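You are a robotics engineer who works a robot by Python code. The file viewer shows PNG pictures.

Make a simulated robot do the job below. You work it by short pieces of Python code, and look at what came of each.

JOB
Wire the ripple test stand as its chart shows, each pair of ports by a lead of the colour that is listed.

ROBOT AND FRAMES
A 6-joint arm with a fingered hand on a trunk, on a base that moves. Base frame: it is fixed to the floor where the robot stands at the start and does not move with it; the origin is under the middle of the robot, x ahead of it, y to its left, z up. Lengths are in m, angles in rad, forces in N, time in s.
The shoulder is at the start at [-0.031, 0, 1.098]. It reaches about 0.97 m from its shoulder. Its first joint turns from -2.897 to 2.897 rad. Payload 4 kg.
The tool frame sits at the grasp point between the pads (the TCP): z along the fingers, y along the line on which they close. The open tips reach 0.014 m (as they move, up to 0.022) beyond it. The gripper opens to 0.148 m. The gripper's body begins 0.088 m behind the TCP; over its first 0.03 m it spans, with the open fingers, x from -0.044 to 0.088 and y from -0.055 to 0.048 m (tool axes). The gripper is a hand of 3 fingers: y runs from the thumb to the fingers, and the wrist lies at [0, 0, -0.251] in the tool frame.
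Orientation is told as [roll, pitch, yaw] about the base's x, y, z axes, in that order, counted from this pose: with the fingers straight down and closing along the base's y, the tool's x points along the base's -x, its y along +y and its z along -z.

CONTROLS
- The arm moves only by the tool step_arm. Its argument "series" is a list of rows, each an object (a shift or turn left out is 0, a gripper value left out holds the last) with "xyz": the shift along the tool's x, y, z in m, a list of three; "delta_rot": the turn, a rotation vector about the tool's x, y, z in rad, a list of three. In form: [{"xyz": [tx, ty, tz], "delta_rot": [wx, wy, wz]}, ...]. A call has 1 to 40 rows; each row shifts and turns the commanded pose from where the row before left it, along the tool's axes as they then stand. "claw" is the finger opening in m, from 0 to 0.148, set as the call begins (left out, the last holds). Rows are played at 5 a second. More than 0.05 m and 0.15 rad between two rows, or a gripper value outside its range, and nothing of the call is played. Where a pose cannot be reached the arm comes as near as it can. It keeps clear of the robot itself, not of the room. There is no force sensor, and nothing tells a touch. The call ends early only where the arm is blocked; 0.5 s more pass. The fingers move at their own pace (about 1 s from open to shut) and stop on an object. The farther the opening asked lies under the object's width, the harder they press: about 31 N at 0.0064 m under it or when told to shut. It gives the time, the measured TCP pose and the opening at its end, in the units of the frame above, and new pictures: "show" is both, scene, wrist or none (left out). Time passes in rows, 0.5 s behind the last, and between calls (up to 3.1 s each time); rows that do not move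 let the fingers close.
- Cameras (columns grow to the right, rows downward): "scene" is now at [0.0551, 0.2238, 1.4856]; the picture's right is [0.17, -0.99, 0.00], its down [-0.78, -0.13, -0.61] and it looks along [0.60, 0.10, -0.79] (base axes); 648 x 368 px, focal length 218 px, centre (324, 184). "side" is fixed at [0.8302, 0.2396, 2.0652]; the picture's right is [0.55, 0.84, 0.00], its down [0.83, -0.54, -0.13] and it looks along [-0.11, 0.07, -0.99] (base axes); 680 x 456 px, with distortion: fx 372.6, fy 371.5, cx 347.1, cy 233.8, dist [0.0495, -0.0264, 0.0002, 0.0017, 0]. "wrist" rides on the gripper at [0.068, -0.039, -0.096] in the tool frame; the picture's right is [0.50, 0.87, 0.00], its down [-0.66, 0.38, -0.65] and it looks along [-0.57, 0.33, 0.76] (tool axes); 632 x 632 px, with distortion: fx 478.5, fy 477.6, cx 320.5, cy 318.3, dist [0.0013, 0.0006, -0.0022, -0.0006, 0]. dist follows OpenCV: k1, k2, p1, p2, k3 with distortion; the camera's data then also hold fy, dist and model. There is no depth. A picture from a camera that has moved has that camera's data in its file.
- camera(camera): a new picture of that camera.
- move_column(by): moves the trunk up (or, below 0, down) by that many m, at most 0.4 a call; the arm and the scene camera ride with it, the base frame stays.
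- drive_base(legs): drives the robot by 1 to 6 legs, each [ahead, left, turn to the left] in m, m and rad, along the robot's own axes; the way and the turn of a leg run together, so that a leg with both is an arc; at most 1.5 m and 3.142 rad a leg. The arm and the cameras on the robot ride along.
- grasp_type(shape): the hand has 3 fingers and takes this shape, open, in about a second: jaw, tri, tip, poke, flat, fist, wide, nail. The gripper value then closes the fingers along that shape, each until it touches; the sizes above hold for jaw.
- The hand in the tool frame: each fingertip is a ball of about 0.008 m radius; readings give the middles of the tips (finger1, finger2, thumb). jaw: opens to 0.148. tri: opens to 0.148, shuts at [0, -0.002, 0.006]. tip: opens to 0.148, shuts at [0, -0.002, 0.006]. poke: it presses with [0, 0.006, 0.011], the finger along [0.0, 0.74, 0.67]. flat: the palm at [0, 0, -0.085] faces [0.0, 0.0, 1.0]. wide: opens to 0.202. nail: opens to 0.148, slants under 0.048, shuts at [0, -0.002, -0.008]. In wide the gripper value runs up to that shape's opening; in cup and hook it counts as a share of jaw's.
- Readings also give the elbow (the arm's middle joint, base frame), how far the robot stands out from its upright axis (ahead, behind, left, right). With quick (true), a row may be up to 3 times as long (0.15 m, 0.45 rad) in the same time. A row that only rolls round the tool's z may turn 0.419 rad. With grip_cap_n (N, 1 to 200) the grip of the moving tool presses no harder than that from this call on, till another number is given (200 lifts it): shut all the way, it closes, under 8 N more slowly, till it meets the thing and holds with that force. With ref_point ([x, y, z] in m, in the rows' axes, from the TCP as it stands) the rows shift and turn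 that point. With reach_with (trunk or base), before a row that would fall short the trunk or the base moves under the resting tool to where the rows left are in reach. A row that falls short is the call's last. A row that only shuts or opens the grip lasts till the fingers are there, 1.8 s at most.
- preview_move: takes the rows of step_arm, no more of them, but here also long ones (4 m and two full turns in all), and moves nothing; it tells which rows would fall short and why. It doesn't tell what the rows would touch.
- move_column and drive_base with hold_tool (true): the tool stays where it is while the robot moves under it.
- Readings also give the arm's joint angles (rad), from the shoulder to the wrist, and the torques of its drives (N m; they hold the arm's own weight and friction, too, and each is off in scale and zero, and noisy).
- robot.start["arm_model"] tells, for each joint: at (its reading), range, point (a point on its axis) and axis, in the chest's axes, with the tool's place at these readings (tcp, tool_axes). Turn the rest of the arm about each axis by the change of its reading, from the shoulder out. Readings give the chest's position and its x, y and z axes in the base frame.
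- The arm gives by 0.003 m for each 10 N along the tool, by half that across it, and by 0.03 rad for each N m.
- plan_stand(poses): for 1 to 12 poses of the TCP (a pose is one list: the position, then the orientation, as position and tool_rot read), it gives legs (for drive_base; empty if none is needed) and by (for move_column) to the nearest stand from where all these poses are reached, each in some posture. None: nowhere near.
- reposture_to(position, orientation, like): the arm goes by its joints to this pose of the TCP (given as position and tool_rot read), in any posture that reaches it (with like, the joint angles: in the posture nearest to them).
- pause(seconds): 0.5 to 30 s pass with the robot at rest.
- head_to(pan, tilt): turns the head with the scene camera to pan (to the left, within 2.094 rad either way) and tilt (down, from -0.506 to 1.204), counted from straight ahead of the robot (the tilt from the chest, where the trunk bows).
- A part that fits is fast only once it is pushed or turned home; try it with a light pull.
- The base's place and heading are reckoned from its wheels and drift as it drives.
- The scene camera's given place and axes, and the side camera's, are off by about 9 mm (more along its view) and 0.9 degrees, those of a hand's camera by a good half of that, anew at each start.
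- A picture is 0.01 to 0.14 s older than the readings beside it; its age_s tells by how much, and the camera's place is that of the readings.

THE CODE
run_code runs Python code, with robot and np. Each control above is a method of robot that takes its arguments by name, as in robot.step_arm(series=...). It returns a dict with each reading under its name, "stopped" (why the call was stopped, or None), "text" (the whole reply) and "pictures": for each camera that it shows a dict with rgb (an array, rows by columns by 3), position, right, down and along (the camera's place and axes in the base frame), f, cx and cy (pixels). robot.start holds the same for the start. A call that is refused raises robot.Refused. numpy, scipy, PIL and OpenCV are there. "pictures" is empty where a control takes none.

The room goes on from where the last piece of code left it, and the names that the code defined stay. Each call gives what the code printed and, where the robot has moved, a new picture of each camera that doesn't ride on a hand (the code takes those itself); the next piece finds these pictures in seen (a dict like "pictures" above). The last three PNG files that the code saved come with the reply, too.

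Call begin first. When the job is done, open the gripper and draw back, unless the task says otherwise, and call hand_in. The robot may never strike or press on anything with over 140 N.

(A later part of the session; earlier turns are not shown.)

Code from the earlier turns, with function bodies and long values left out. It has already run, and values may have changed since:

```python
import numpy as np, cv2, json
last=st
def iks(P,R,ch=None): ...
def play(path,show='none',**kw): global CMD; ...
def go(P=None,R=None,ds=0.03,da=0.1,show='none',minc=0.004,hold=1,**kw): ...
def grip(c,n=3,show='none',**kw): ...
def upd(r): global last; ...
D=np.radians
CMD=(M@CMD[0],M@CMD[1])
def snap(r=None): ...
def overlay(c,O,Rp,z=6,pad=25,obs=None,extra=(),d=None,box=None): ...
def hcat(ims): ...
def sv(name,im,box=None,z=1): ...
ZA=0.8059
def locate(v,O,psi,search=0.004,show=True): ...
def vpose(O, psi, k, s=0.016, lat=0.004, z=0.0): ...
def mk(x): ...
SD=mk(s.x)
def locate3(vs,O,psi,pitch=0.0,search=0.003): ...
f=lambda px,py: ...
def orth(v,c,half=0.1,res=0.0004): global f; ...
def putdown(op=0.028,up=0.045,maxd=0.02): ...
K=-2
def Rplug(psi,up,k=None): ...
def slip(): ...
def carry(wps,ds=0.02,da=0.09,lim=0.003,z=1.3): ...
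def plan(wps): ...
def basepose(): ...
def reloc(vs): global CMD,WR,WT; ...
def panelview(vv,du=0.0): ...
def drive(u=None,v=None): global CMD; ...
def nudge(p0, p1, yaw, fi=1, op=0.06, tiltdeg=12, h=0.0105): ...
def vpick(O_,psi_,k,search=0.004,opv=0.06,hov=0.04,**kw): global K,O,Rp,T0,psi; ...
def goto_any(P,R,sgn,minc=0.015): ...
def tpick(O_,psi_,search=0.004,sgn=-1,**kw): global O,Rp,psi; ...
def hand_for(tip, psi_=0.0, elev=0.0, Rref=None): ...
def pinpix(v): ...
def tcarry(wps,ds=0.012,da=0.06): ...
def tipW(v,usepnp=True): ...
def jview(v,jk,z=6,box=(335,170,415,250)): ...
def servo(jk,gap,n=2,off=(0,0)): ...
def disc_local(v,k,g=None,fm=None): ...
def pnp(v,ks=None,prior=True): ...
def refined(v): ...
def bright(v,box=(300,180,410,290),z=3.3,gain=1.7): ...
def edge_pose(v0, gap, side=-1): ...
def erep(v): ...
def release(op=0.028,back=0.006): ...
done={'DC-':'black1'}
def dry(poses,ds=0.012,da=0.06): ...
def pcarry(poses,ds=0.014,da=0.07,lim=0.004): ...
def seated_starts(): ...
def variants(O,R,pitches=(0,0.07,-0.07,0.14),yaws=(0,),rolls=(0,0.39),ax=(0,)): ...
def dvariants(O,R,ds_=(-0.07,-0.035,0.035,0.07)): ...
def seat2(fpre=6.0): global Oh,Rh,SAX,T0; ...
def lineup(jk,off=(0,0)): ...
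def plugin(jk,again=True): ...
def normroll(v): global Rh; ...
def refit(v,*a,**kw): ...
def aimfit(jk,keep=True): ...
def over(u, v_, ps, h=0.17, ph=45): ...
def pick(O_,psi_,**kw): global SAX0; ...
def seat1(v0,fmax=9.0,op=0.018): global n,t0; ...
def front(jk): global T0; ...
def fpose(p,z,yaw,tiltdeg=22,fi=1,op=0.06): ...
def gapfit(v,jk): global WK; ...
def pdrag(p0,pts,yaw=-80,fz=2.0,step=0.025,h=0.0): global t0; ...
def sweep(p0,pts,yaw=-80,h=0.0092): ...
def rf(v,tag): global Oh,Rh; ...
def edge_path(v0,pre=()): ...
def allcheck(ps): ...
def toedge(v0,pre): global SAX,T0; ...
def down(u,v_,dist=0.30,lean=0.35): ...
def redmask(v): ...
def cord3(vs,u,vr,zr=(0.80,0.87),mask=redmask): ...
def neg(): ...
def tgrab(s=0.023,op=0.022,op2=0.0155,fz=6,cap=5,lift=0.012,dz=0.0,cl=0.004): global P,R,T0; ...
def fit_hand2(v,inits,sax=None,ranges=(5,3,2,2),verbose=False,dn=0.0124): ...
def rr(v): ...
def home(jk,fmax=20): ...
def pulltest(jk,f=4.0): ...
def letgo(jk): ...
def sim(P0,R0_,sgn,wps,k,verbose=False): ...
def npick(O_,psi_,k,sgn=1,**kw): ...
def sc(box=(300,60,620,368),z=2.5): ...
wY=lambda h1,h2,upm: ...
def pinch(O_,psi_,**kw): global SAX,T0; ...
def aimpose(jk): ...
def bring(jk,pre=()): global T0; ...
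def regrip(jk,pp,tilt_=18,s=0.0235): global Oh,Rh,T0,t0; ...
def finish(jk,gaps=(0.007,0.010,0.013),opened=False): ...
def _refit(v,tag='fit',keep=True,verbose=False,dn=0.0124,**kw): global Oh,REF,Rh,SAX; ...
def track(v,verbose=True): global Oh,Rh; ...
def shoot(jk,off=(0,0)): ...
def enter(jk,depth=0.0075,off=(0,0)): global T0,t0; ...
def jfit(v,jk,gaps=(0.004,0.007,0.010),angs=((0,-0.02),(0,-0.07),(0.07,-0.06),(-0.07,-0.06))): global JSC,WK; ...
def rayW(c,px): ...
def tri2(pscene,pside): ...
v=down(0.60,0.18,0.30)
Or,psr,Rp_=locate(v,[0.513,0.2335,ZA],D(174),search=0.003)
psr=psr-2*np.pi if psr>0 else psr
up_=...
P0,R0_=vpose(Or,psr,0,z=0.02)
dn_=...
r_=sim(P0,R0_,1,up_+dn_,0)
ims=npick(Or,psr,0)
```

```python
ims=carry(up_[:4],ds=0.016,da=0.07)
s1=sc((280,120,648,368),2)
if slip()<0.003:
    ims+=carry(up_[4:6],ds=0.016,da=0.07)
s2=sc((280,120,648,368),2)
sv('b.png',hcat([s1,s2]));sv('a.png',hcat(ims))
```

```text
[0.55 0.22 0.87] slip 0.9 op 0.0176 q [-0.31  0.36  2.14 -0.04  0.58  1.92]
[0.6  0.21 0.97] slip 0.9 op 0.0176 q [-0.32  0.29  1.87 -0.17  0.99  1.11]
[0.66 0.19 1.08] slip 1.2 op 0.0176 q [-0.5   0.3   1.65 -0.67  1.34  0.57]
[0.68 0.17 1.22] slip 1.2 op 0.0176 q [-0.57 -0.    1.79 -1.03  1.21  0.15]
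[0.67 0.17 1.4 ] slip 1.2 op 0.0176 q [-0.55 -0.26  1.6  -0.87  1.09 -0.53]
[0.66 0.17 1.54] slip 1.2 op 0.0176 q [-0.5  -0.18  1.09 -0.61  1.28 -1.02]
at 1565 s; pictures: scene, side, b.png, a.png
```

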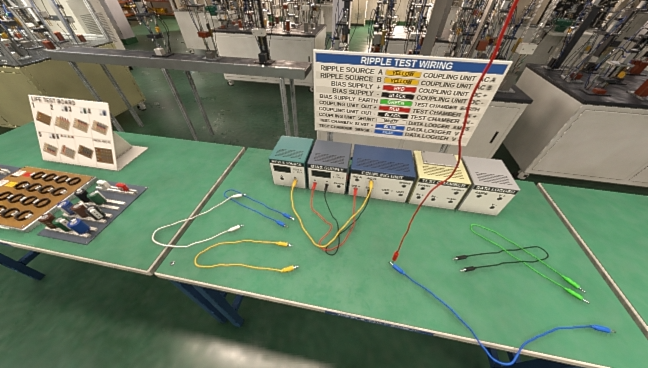

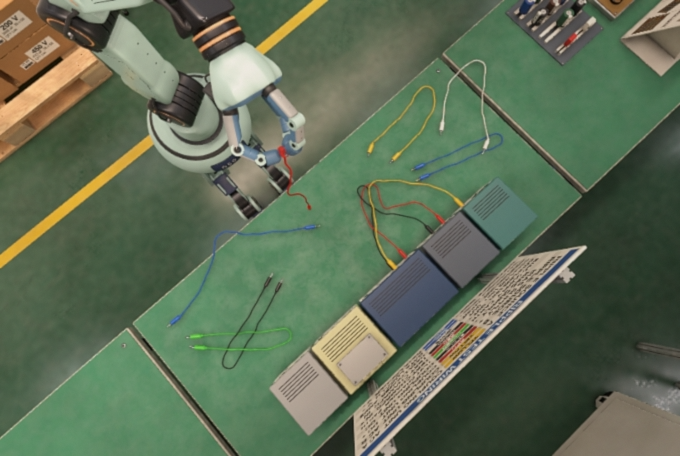

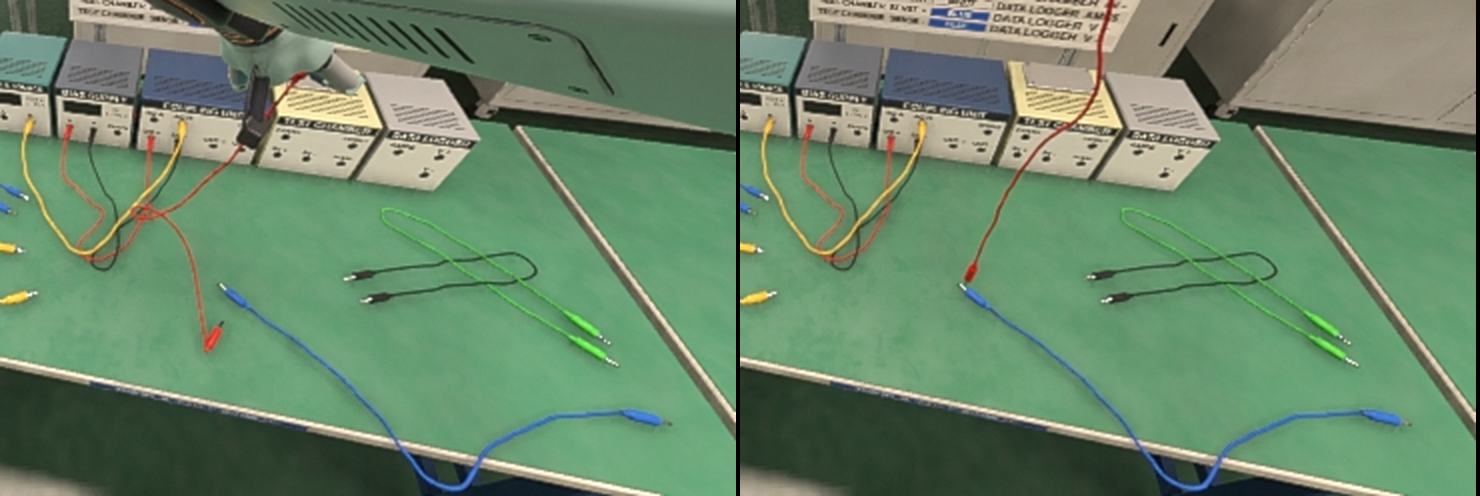

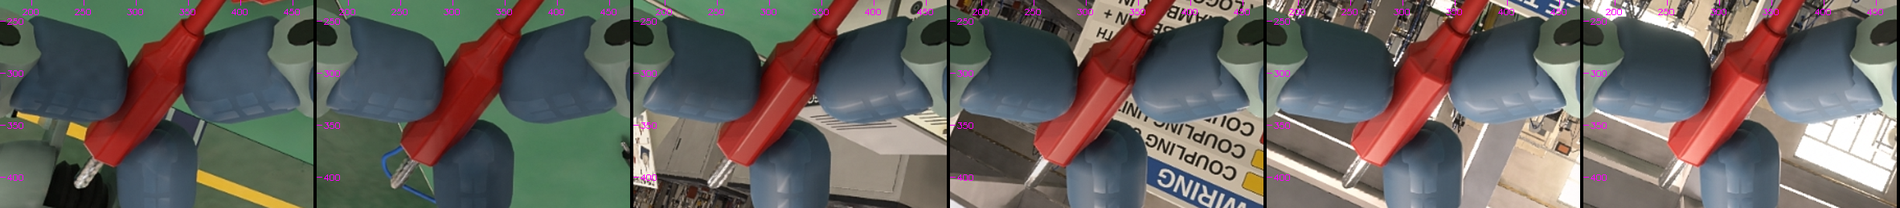

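```python
h_=tri2((395,256),(307,207));print(h_,h_-CMD[0])
ims=carry([((0.655,0.0,1.535),-15,55),((0.65,-0.26,1.515),-25,55)],ds=0.013,da=0.06)
upd(robot.pause(seconds=2))
s1=sc((380,120,648,368),3)
sv('b.png',s1)
```

```text
[0.5915 0.1804 0.8979] [-0.0685  0.0104 -0.6371]
[0.66 0.   1.54] slip 1.2 op 0.0176 q [ 0.25 -0.24  1.14  0.02  1.13 -1.54]
[ 0.65 -0.26  1.52] slip 1.2 op 0.0176 q [ 0.94  0.12  0.83  0.52  1.21 -1.97]
at 1578 s; pictures: scene, side, b.png
```

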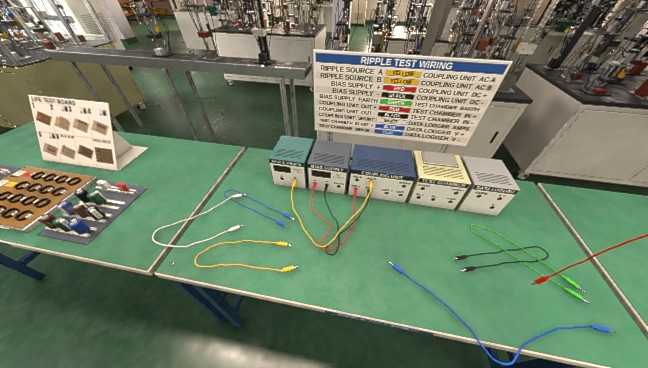

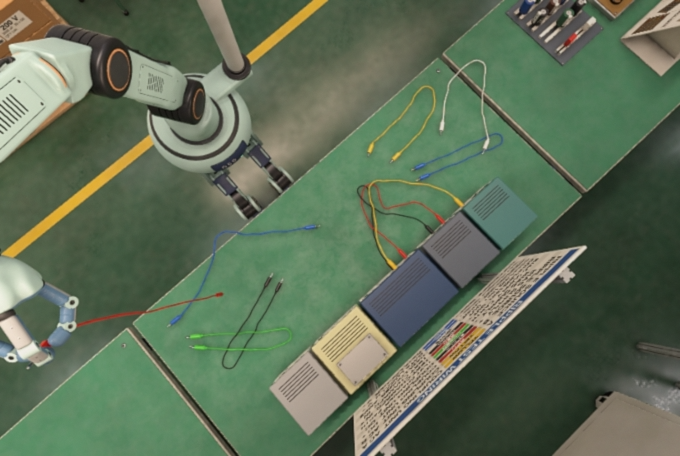

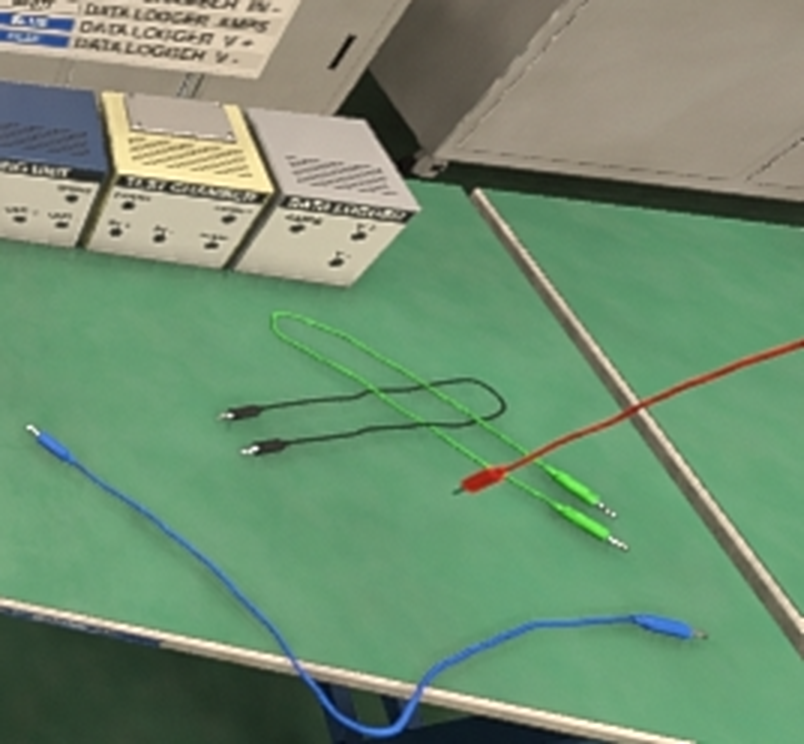

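```python
dn_=[((0.655,-0.31,1.50),-25,55),((0.655,-0.31,1.465),-25,55),((0.655,-0.22,1.39),-22,55),((0.655,-0.05,1.24),-12,52),((0.675,0.08,1.10),-5,42),((0.73,0.16,0.96),0,22),((0.785,0.19,0.87),0,8),((0.80,0.19,0.825),0,0)]
r_=sim(CMD[0],CMD[1],1,dn_,K);print(r_);assert r_['m']>0.1
ims=carry(dn_[:3],ds=0.011);s1=sc((380,120,648,368),2.3)
ims+=carry(dn_[3:5],ds=0.014);s2=sc((380,120,648,368),2.3)
sv('b.png',hcat([s1,s2]))
```

```text
{'m': 0.33, 'sing': 0.17, 'head': 0.21, 'dq': 0.19, 'cl': 0.072}
[ 0.66 -0.31  1.5 ] slip 1.2 op 0.0176 q [ 1.    0.24  0.72  0.57  1.22 -2.02]
[ 0.66 -0.31  1.46] slip 1.2 op 0.0176 q [ 0.98  0.15  0.97  0.6   1.08 -2.1 ]
[ 0.66 -0.22  1.39] slip 1.2 op 0.0175 q [ 0.83 -0.11  1.5   0.62  0.8  -2.2 ]
[ 0.66 -0.05  1.24] slip 1.2 op 0.0175 q [ 0.43 -0.32  2.09  0.58  0.39 -2.21]
[0.68 0.08 1.1 ] slip 1.2 op 0.0175 q [ 0.02 -0.15  2.24 -0.21  0.18 -1.32]
at 1594 s; pictures: scene, side, b.png
```

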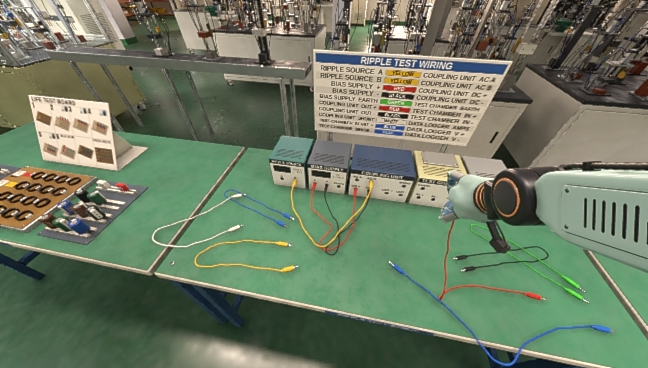

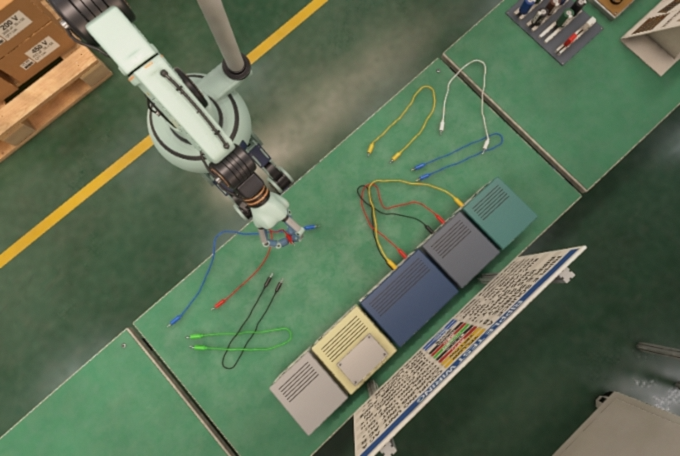

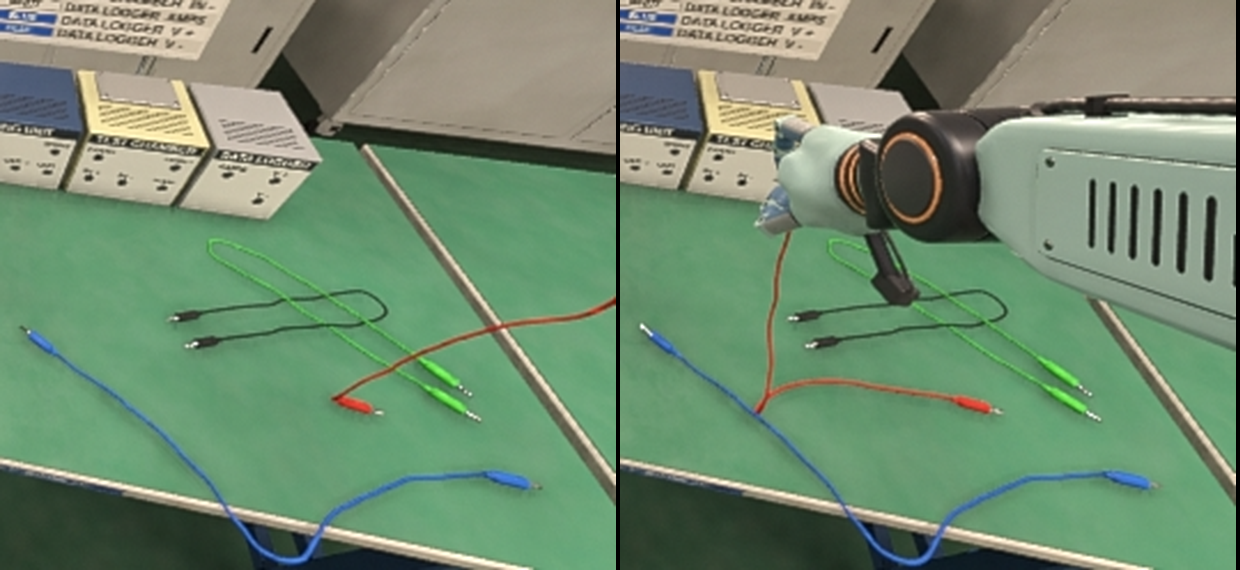

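```python
ims=carry(dn_[5:],ds=0.013)
v=putdown()
Or,psr,Rp_=locate(v,[0.815,0.19,ZA],0,search=0.004)
go(CMD[0]+[-0.04,0,0.1])
sv('a.png',hcat([v['rgb'],overlay(v,Or,Rp_,z=3,pad=30)]))
```

```text
[0.73 0.16 0.96] slip 1.2 op 0.0175 q [-0.13  0.31  1.92 -0.18  0.38 -1.3 ]
[0.78 0.19 0.87] slip 1.2 op 0.0176 q [-0.16  0.68  1.48 -0.07  0.69 -1.37]
[0.8  0.19 0.82] slip 1.2 op 0.0178 q [-0.14  0.87  1.23 -0.03  0.89 -1.42]
plug [0.8175 0.1904 0.8061] psi 22.6 roll 6.0 n 56 cost 11
at 1613 s; pictures: scene, side, a.png
```

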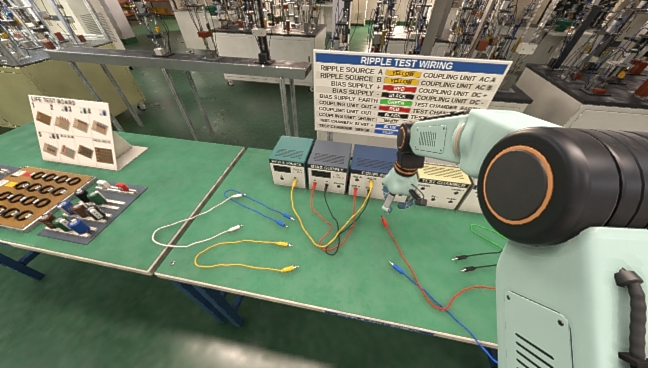

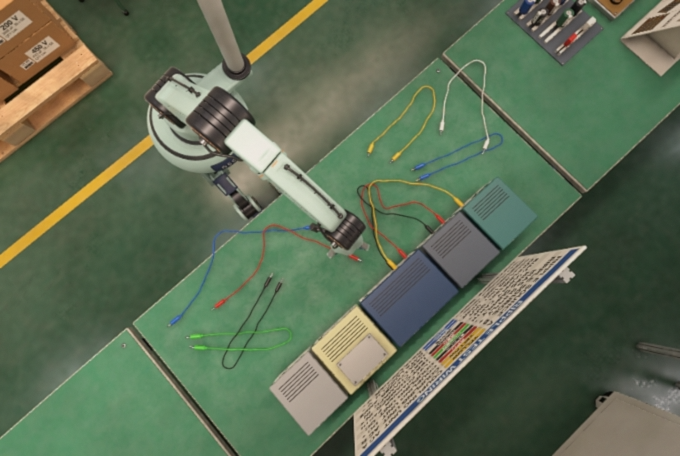

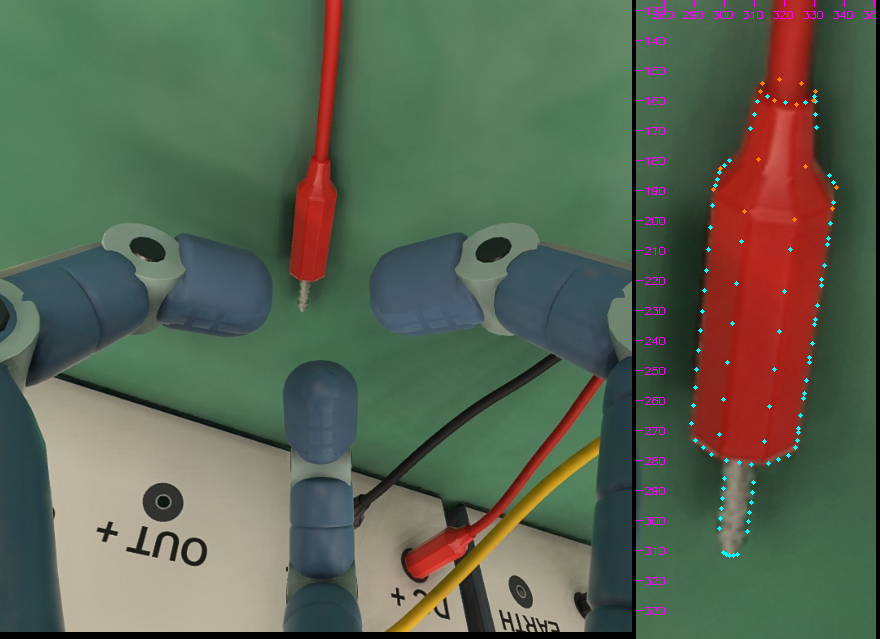

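```python
v,ims=pinch(Or,psr,search=0.002)
v,i=bring('OUT+')
sv('a.png',hcat(ims+[i]));sv('b.png',v)
```

```text
plug [0.8188 0.19   0.8062] psi 23.0 roll 0.0 n 56 cost 11
down op 0.0161 err [ 0.8  1.2 -0.6] tq [1.11, -15.27, 0.98, -1.0, 0.17, 0.96, -0.14] [[-8.0, 0.8, 21.6], [-21.6, -12.9, 2.0], [-22.5, 13.0, 2.0]]
shut op 0.013 err [ 1.2  1.4 -1.7] tq [1.9, -15.69, 0.96, -1.13, 0.37, 0.89, -0.16] [[-15.6, 0.2, 14.2], [-19.9, -11.9, 2.4], [-22.6, 10.7, 2.3]]
r [ 7.  13.8 12. ]
held op 0.0134 tip [12.7  5.9 37.9] x [-4.1 -0.1  1.4  1.5  0.   0.3] world psi,elev [23.6 -0. ] n 28 c 15.6 tips [[-12.2, 0.7, 16.0], [-20.6, -12.4, 2.3], [-21.2, 12.8, 1.0]]
SAX0 -18.0
r [ 9.8 13.2 15.7]
{'ok': True, 'margin': 0.558, 'dq': 0.118, 'q': array([-0.18,  0.71,  1.97,  0.26, -0.66,  0.92]), 'sing': 0.66, 'table': 0.0153, 'box': 0.0781, 'chart': 0.2681}
[0.823 0.181 0.855] r [ 9.8 13.9 14.2] 0.0135
fit score 23.7 alt [] tip [13.2  6.6 38.3] tilt 37.7 world [1.1 2.8] tips [[-12.1, 0.1, 17.1], [-20.7, -12.2, 1.5], [-21.7, 12.1, 4.2]]
at 1638 s; pictures: scene, side, a.png, b.png
```

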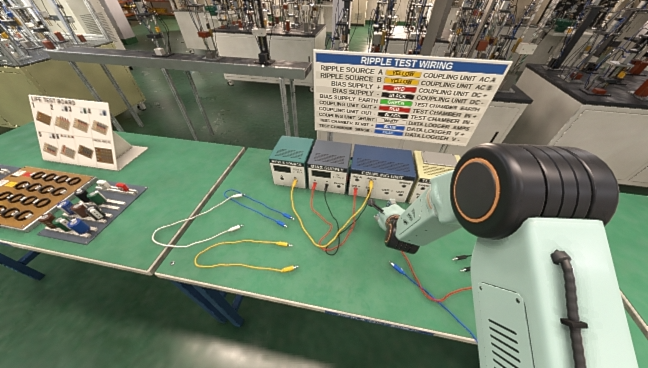

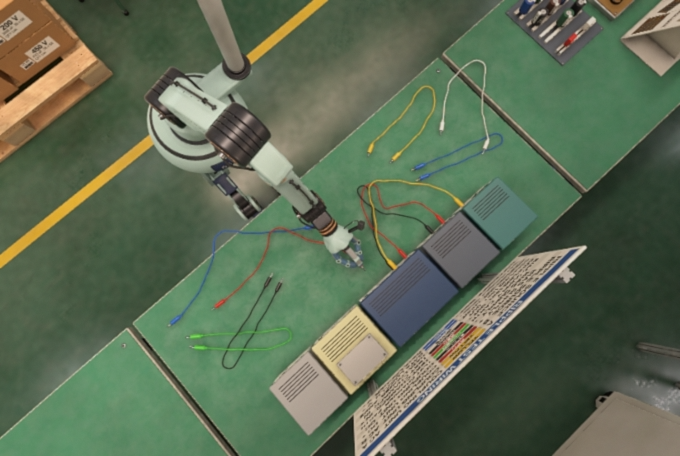

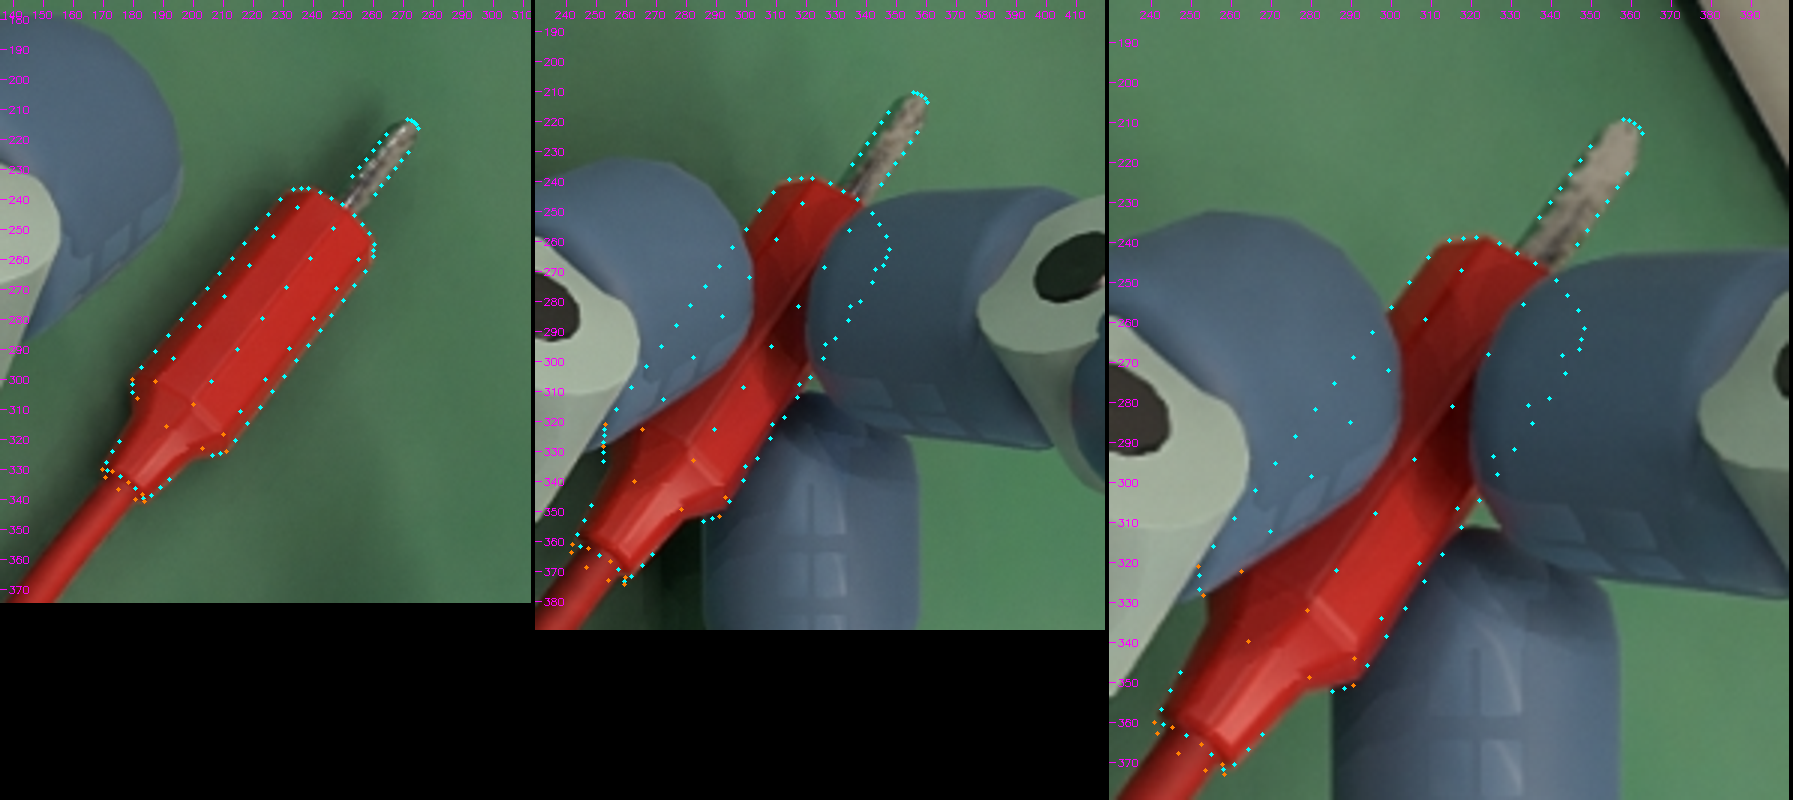

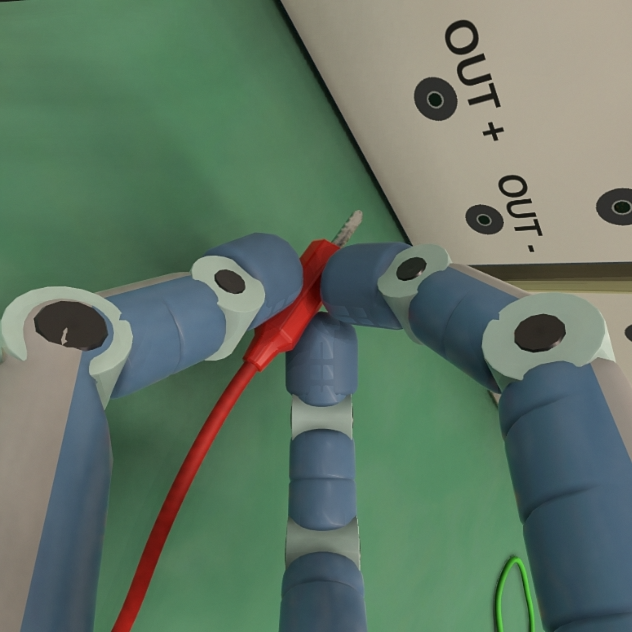

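```python
ok=shoot('OUT+')
```

```text
track [ 0.2  0.3 -0.1]
[[-9.1, 0.1, 0.9, -0.7, 0.0], [-7.9, -0.8, 0.9, -0.8, 0.0], [-6.1, -0.8, 0.7, 0.1, -0.4], [-4.4, -0.4, -0.5, 1.1, -0.4], [-2.6, 1.2, -0.3, 0.3, -0.4], [-1.4, 0.3, -0.2, 0.0, -0.4], [-1.5, 0.3, -0.3, -2.0, -0.4], [-1.6, 0.3, -0.3, 0.4, -0.4], [-0.3, -0.4, -0.0, 0.7, -0.4], [0.7, -0.3, 0.1, 1.2, -0.4], [2.1, -0.3, -0.4, 1.1, -0.4], [3.2, 0.2, -0.2, -0.1, -0.4], [4.1, 0.3, -0.0, 1.5, 0.1], [5.1, -0.1, 0.5, 1.9, 0.1], [6.5, -0.7, -1.2, 3.2, 0.8], [7.7, -0.8, -1.1, 5.1, 0.8]]
entered True
at 1648 s; pictures: scene, side, b.png, c.png
```

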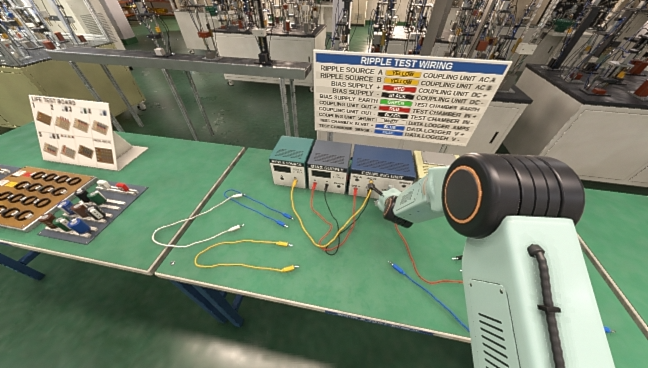

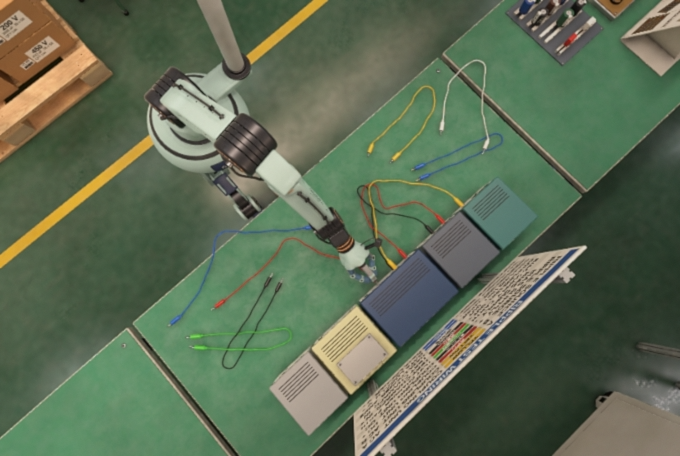

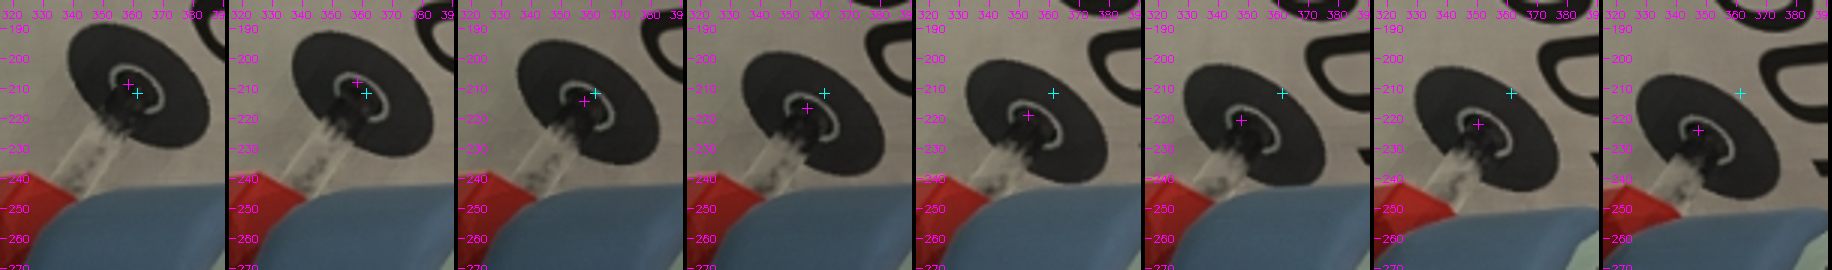

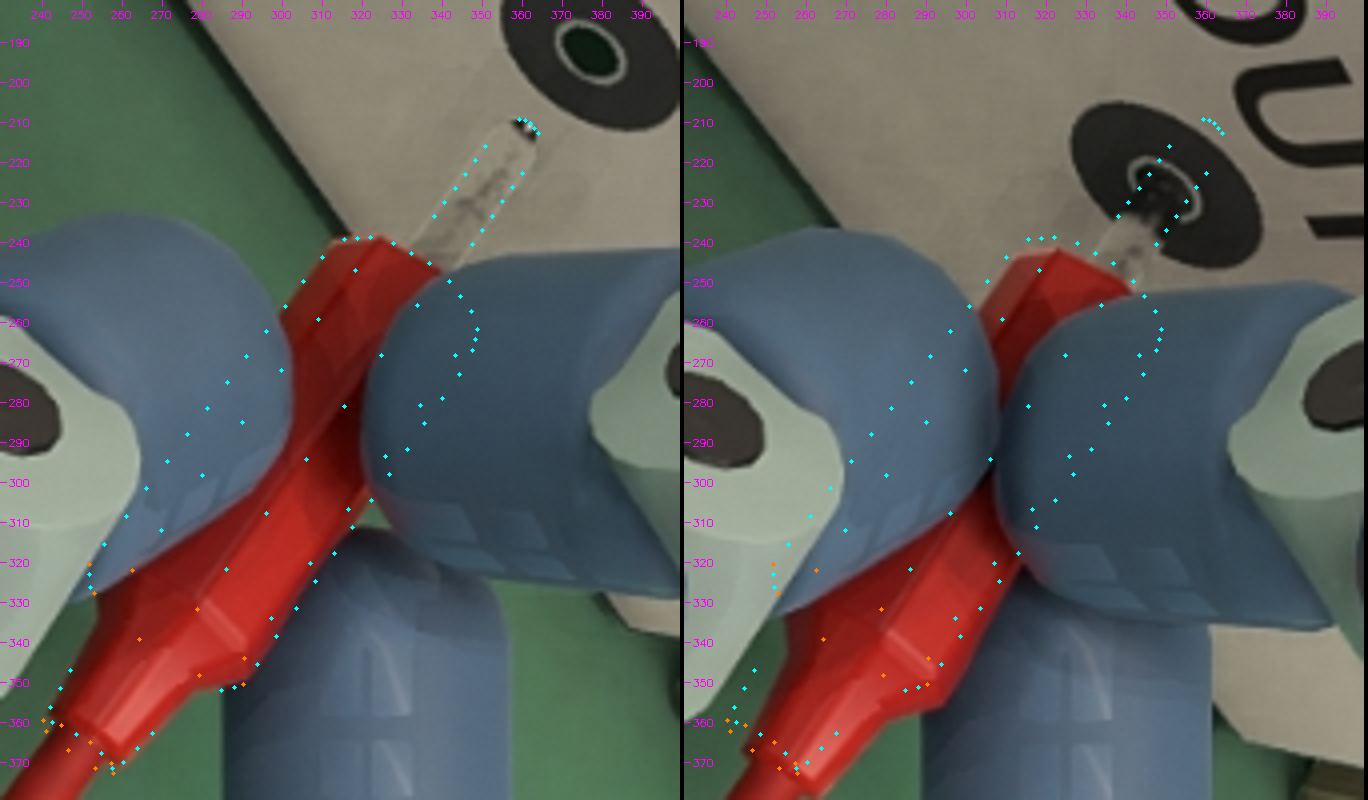

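```python
def finish(jk,gaps=(0.007,0.010,0.013),opened=False,smin=25):
    if not opened:
        play([(CMD[0]+[-0.0008,0,0.0003],CMD[1])]);grip(0.028,n=5,grip_cap_n=200)
        go(CMD[0]+[-0.003,0,-0.003],ds=0.005,minc=-0.004)
    v=snap();x,pp,i0=jfit(v,jk,gaps=gaps);sv('a.png',hcat([v['rgb'],i0]))
    assert -x[0]<0.0155 and np.abs(x[3:5]).max()<0.2 and JSC>smin,'check fit'
    v=regrip(jk,pp);assert rr(v).min()>8.5,'check grip'
    v,i1=home(jk);pulltest(jk);x,i2=letgo(jk);sv('a.png',hcat([i0,i1,i2]));return x
x=finish('OUT+')
```

```text
OUT+ gap mm 11.4 lat [-0.2 -0.1] yaw,pitch [ 2.1 -1.7] score 36.8
regrip err [ 0.3 -0.5 -0.2] r [11.5 13.2 10.3] F [-1.4  0.3  0.9]
[(8.0, 3.8, 0.6), (8.3, 5.1, 2.1), (9.8, 5.6, 2.0), (12.6, 4.5, 0.9), (13.3, 7.5, 1.8), (14.5, 8.2, 1.0), (15.7, 12.0, 1.6), (18.4, 14.0, 3.2), (20.1, 13.0, 1.1), (20.5, 17.9, 0.8), (20.8, 20.1, 1.1)] lat [1.4 0.8] [-20.1   1.3   1.1] slip 1.2
pull [ 4.6  1.4 -1.1] depth 19.0
re-press [-5.6  1.9  1.2]
OUT+ gap mm -0.3 lat [-0.1  0.2] yaw,pitch [ 1.5 -0.5] score 40.4
at 1671 s; pictures: scene, side, a.png
```

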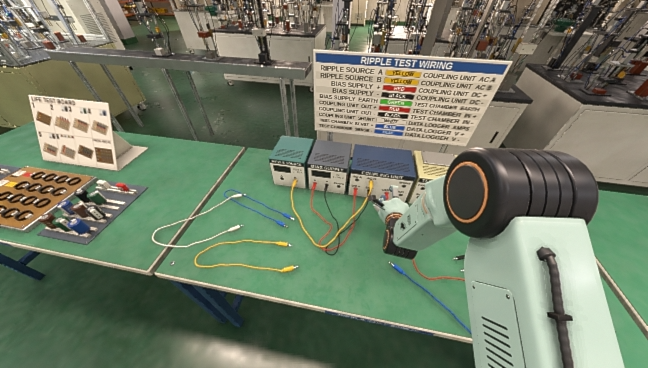

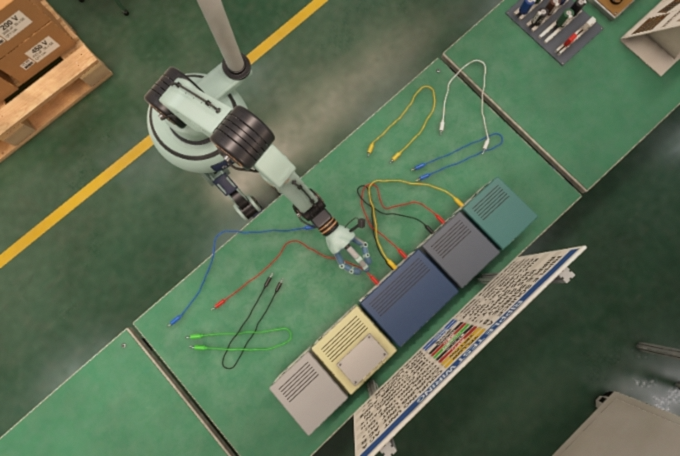

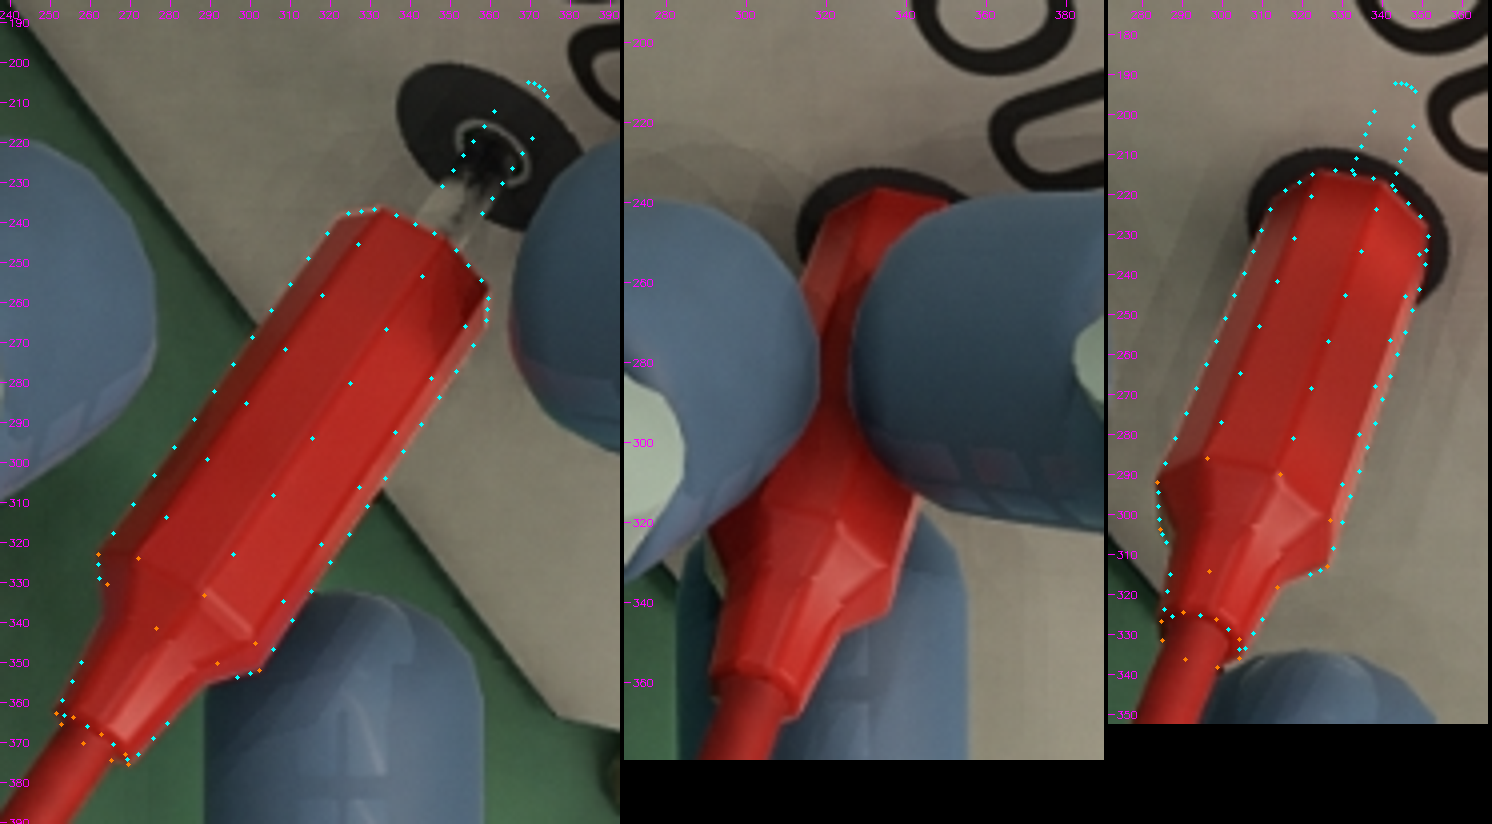

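```python
done['OUT+']='red2'
go([0.74,0.16,1.0])
def sidez(c,half=0.12,res=0.0004):
    global f
    cc=dict(SD);cc['rgb']=robot.camera(camera='side')['pictures']['side']['rgb']
    return orth(cc,c,half,res)
im=sidez((0.62,-0.22),0.16,0.0005)
sv('a.png',im)
```

```text
at 1672 s; pictures: scene, side, a.png
```

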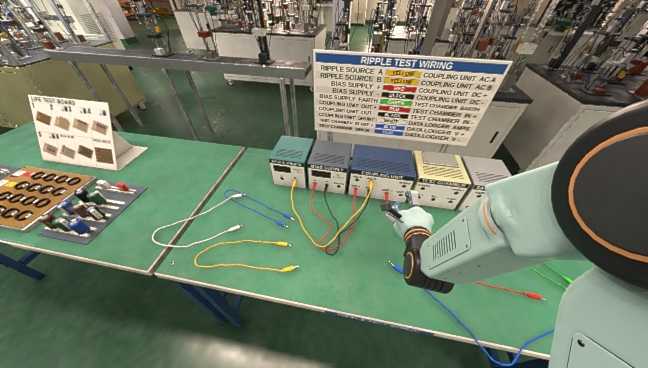

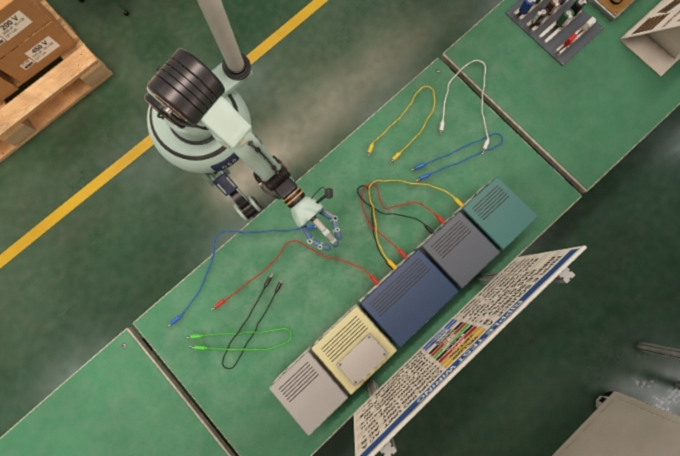

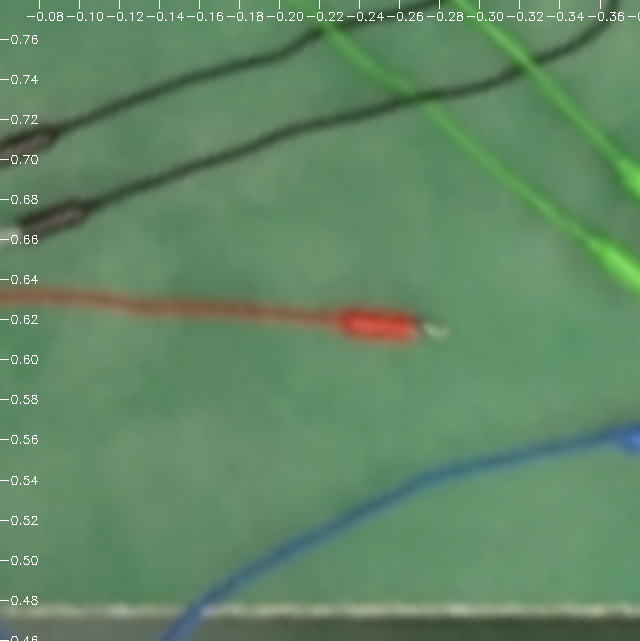

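```python
v,ims=pinch(np.array([0.616,-0.267,ZA]),D(-94),search=0.004)
sv('a.png',hcat(ims))
pre=[([0.62,-0.24,0.87],-90),([0.63,-0.11,0.99],-60),([0.67,0.05,1.08],-20),([0.76,0.08,0.98],0)]
v,i=bring('IN+',pre)
sv('a.png',hcat(ims+[i]));sv('b.png',v)
```

```text
plug [ 0.6166 -0.2617  0.8062] psi -95.6 roll 3.0 n 56 cost 8
down op 0.0152 err [ 1.   2.5 -0.4] tq [0.54, -16.01, 1.04, -0.66, 0.46, 0.88, -0.14] [[-12.4, 0.7, 21.6], [-25.9, -13.0, 1.9], [-26.5, 13.9, 2.3]]
shut op 0.0137 err [-0.4  1.5 -1.9] tq [0.76, -17.16, 0.66, -1.39, 0.4, 0.17, -0.15] [[-19.2, -0.8, 13.8], [-24.0, -13.5, 2.6], [-25.2, 9.9, 2.6]]
r [ 6.4 14.1 12.1]
held op 0.0122 tip [12.9  7.1 39.7] x [-3.5 -0.2  0.2 -5.3 -1.4  0.2] world psi,elev [-95.3   1.4] n 27 c 15.4 tips [[-14.3, -0.8, 16.3], [-21.2, -11.8, 2.7], [-21.6, 11.7, 4.0]]
SAX0 -19.0
r [ 8.7 14.5 13.9]
{'ok': True, 'margin': 0.075, 'dq': 0.139, 'q': array([ 0.09,  0.68,  1.99, -0.15, -0.62,  1.12]), 'sing': 0.38, 'table': 0.0209, 'box': 0.0795, 'chart': 0.2695}
[ 0.62  -0.199  0.882] r [ 8.7 14.5 13.9] 0.0124
[ 0.609 -0.075  1.002] r [ 8.7 14.5 13.9] 0.0124
[0.632 0.064 1.092] r [ 8.7 14.5 13.9] 0.0124
[0.719 0.08  0.992] r [ 8.7 14.5 13.5] 0.0123
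[0.821 0.057 0.856] r [ 8.7 14.5 13.5] 0.0123
fit score 23.3 alt [] tip [16.   6.4 38.3] tilt 41.0 world [3.8 4.2] tips [[-13.4, 1.7, 16.0], [-22.7, -12.3, 3.7], [-21.7, 12.6, 3.3]]
at 1704 s; pictures: scene, side, a.png, b.png
```

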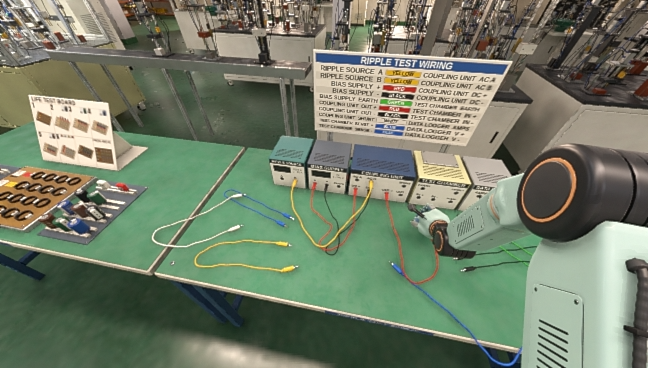

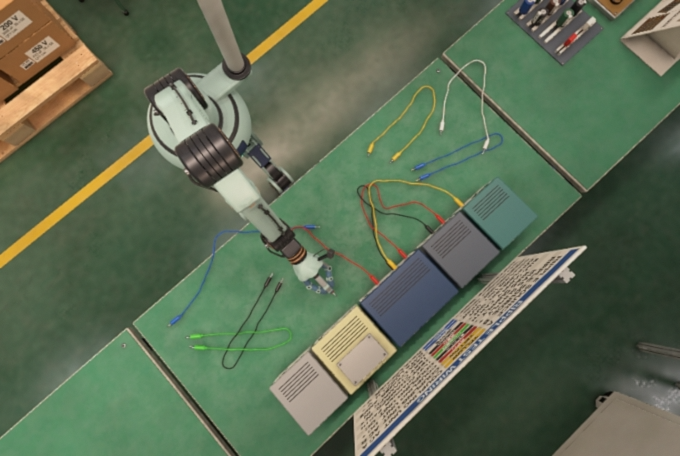

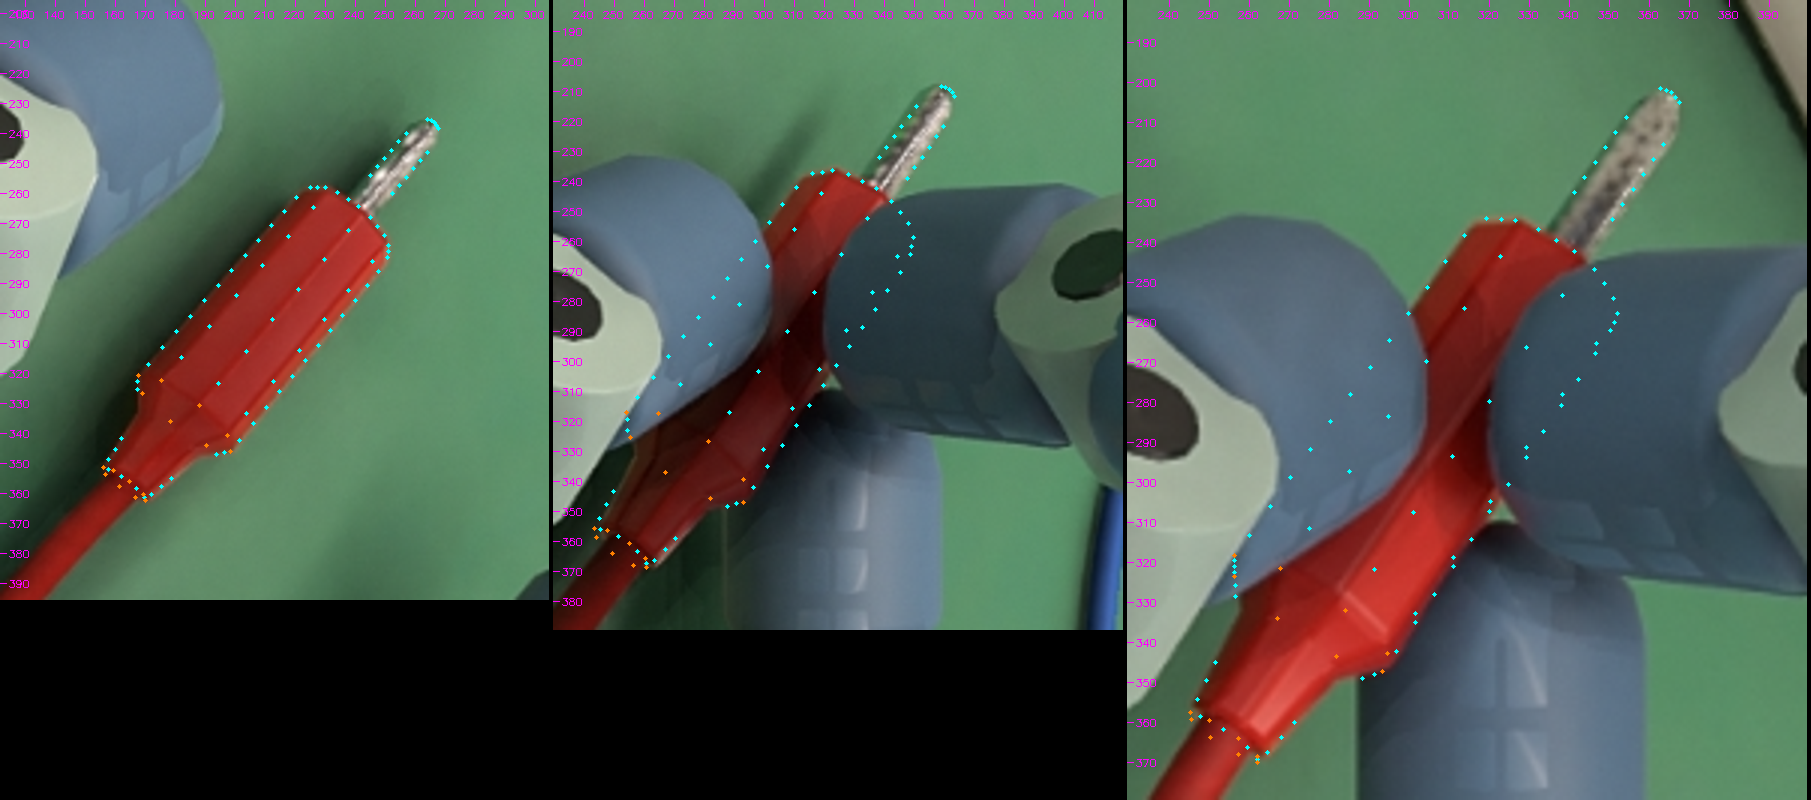

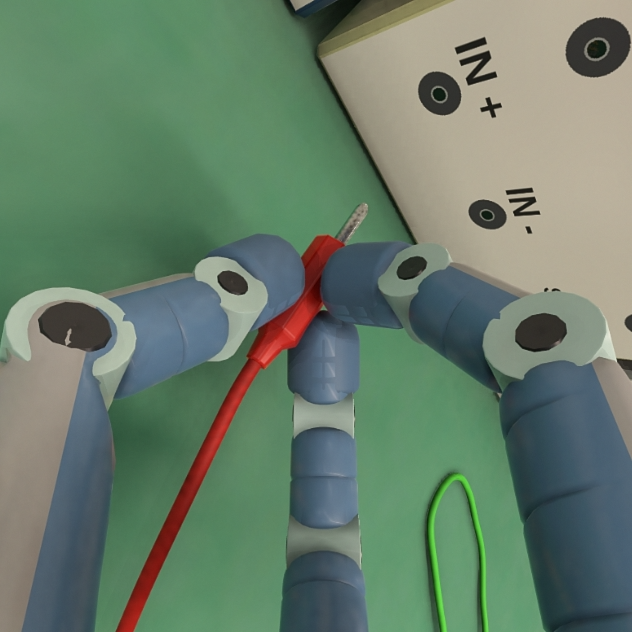

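```python
def relevel(jk):
    v=snap(go(*hand_for(aimpose(jk)),ds=0.01,da=0.04,show='wrist',minc=-0.004))
    return refit(v,pitches=(0,0.04,-0.04),rolls=(0,),dn=0.0128)
i=relevel('IN+');sv('a.png',i)
ok=shoot('IN+')
```

```text
fit score 23.3 alt [] tip [16.2  6.6 38.3] tilt 41.5 world [0.1 0.5] tips [[-13.5, 1.7, 16.0], [-22.8, -12.2, 3.8], [-21.8, 12.7, 3.5]]
track [-0.2  0.4  0.2]
[[-8.9, -0.7, 0.3, 0.8, 0.0], [-7.2, 1.0, 0.2, 0.1, 0.0], [-6.1, 0.2, 0.1, 0.9, 0.0], [-3.9, 0.5, 0.2, 0.3, 0.0], [-2.4, -0.0, 0.3, 0.2, 0.0], [-0.6, -0.1, 0.3, -0.0, 0.0], [0.3, 0.1, 0.2, -0.4, 0.0], [0.5, -0.7, 0.2, 0.1, 0.0], [1.3, -0.6, -1.2, -0.2, 0.0], [3.5, -0.1, -0.1, -1.7, 0.0], [4.2, 0.1, -1.2, -1.5, 0.0], [5.5, -0.5, -0.7, -0.4, 0.0], [6.4, -0.1, -1.6, 1.3, 1.1], [7.2, 0.4, -1.3, 3.0, 1.3], [8.6, 0.2, -1.0, 3.1, 1.2]]
entered True
at 1715 s; pictures: scene, side, a.png, b.png, c.png
```

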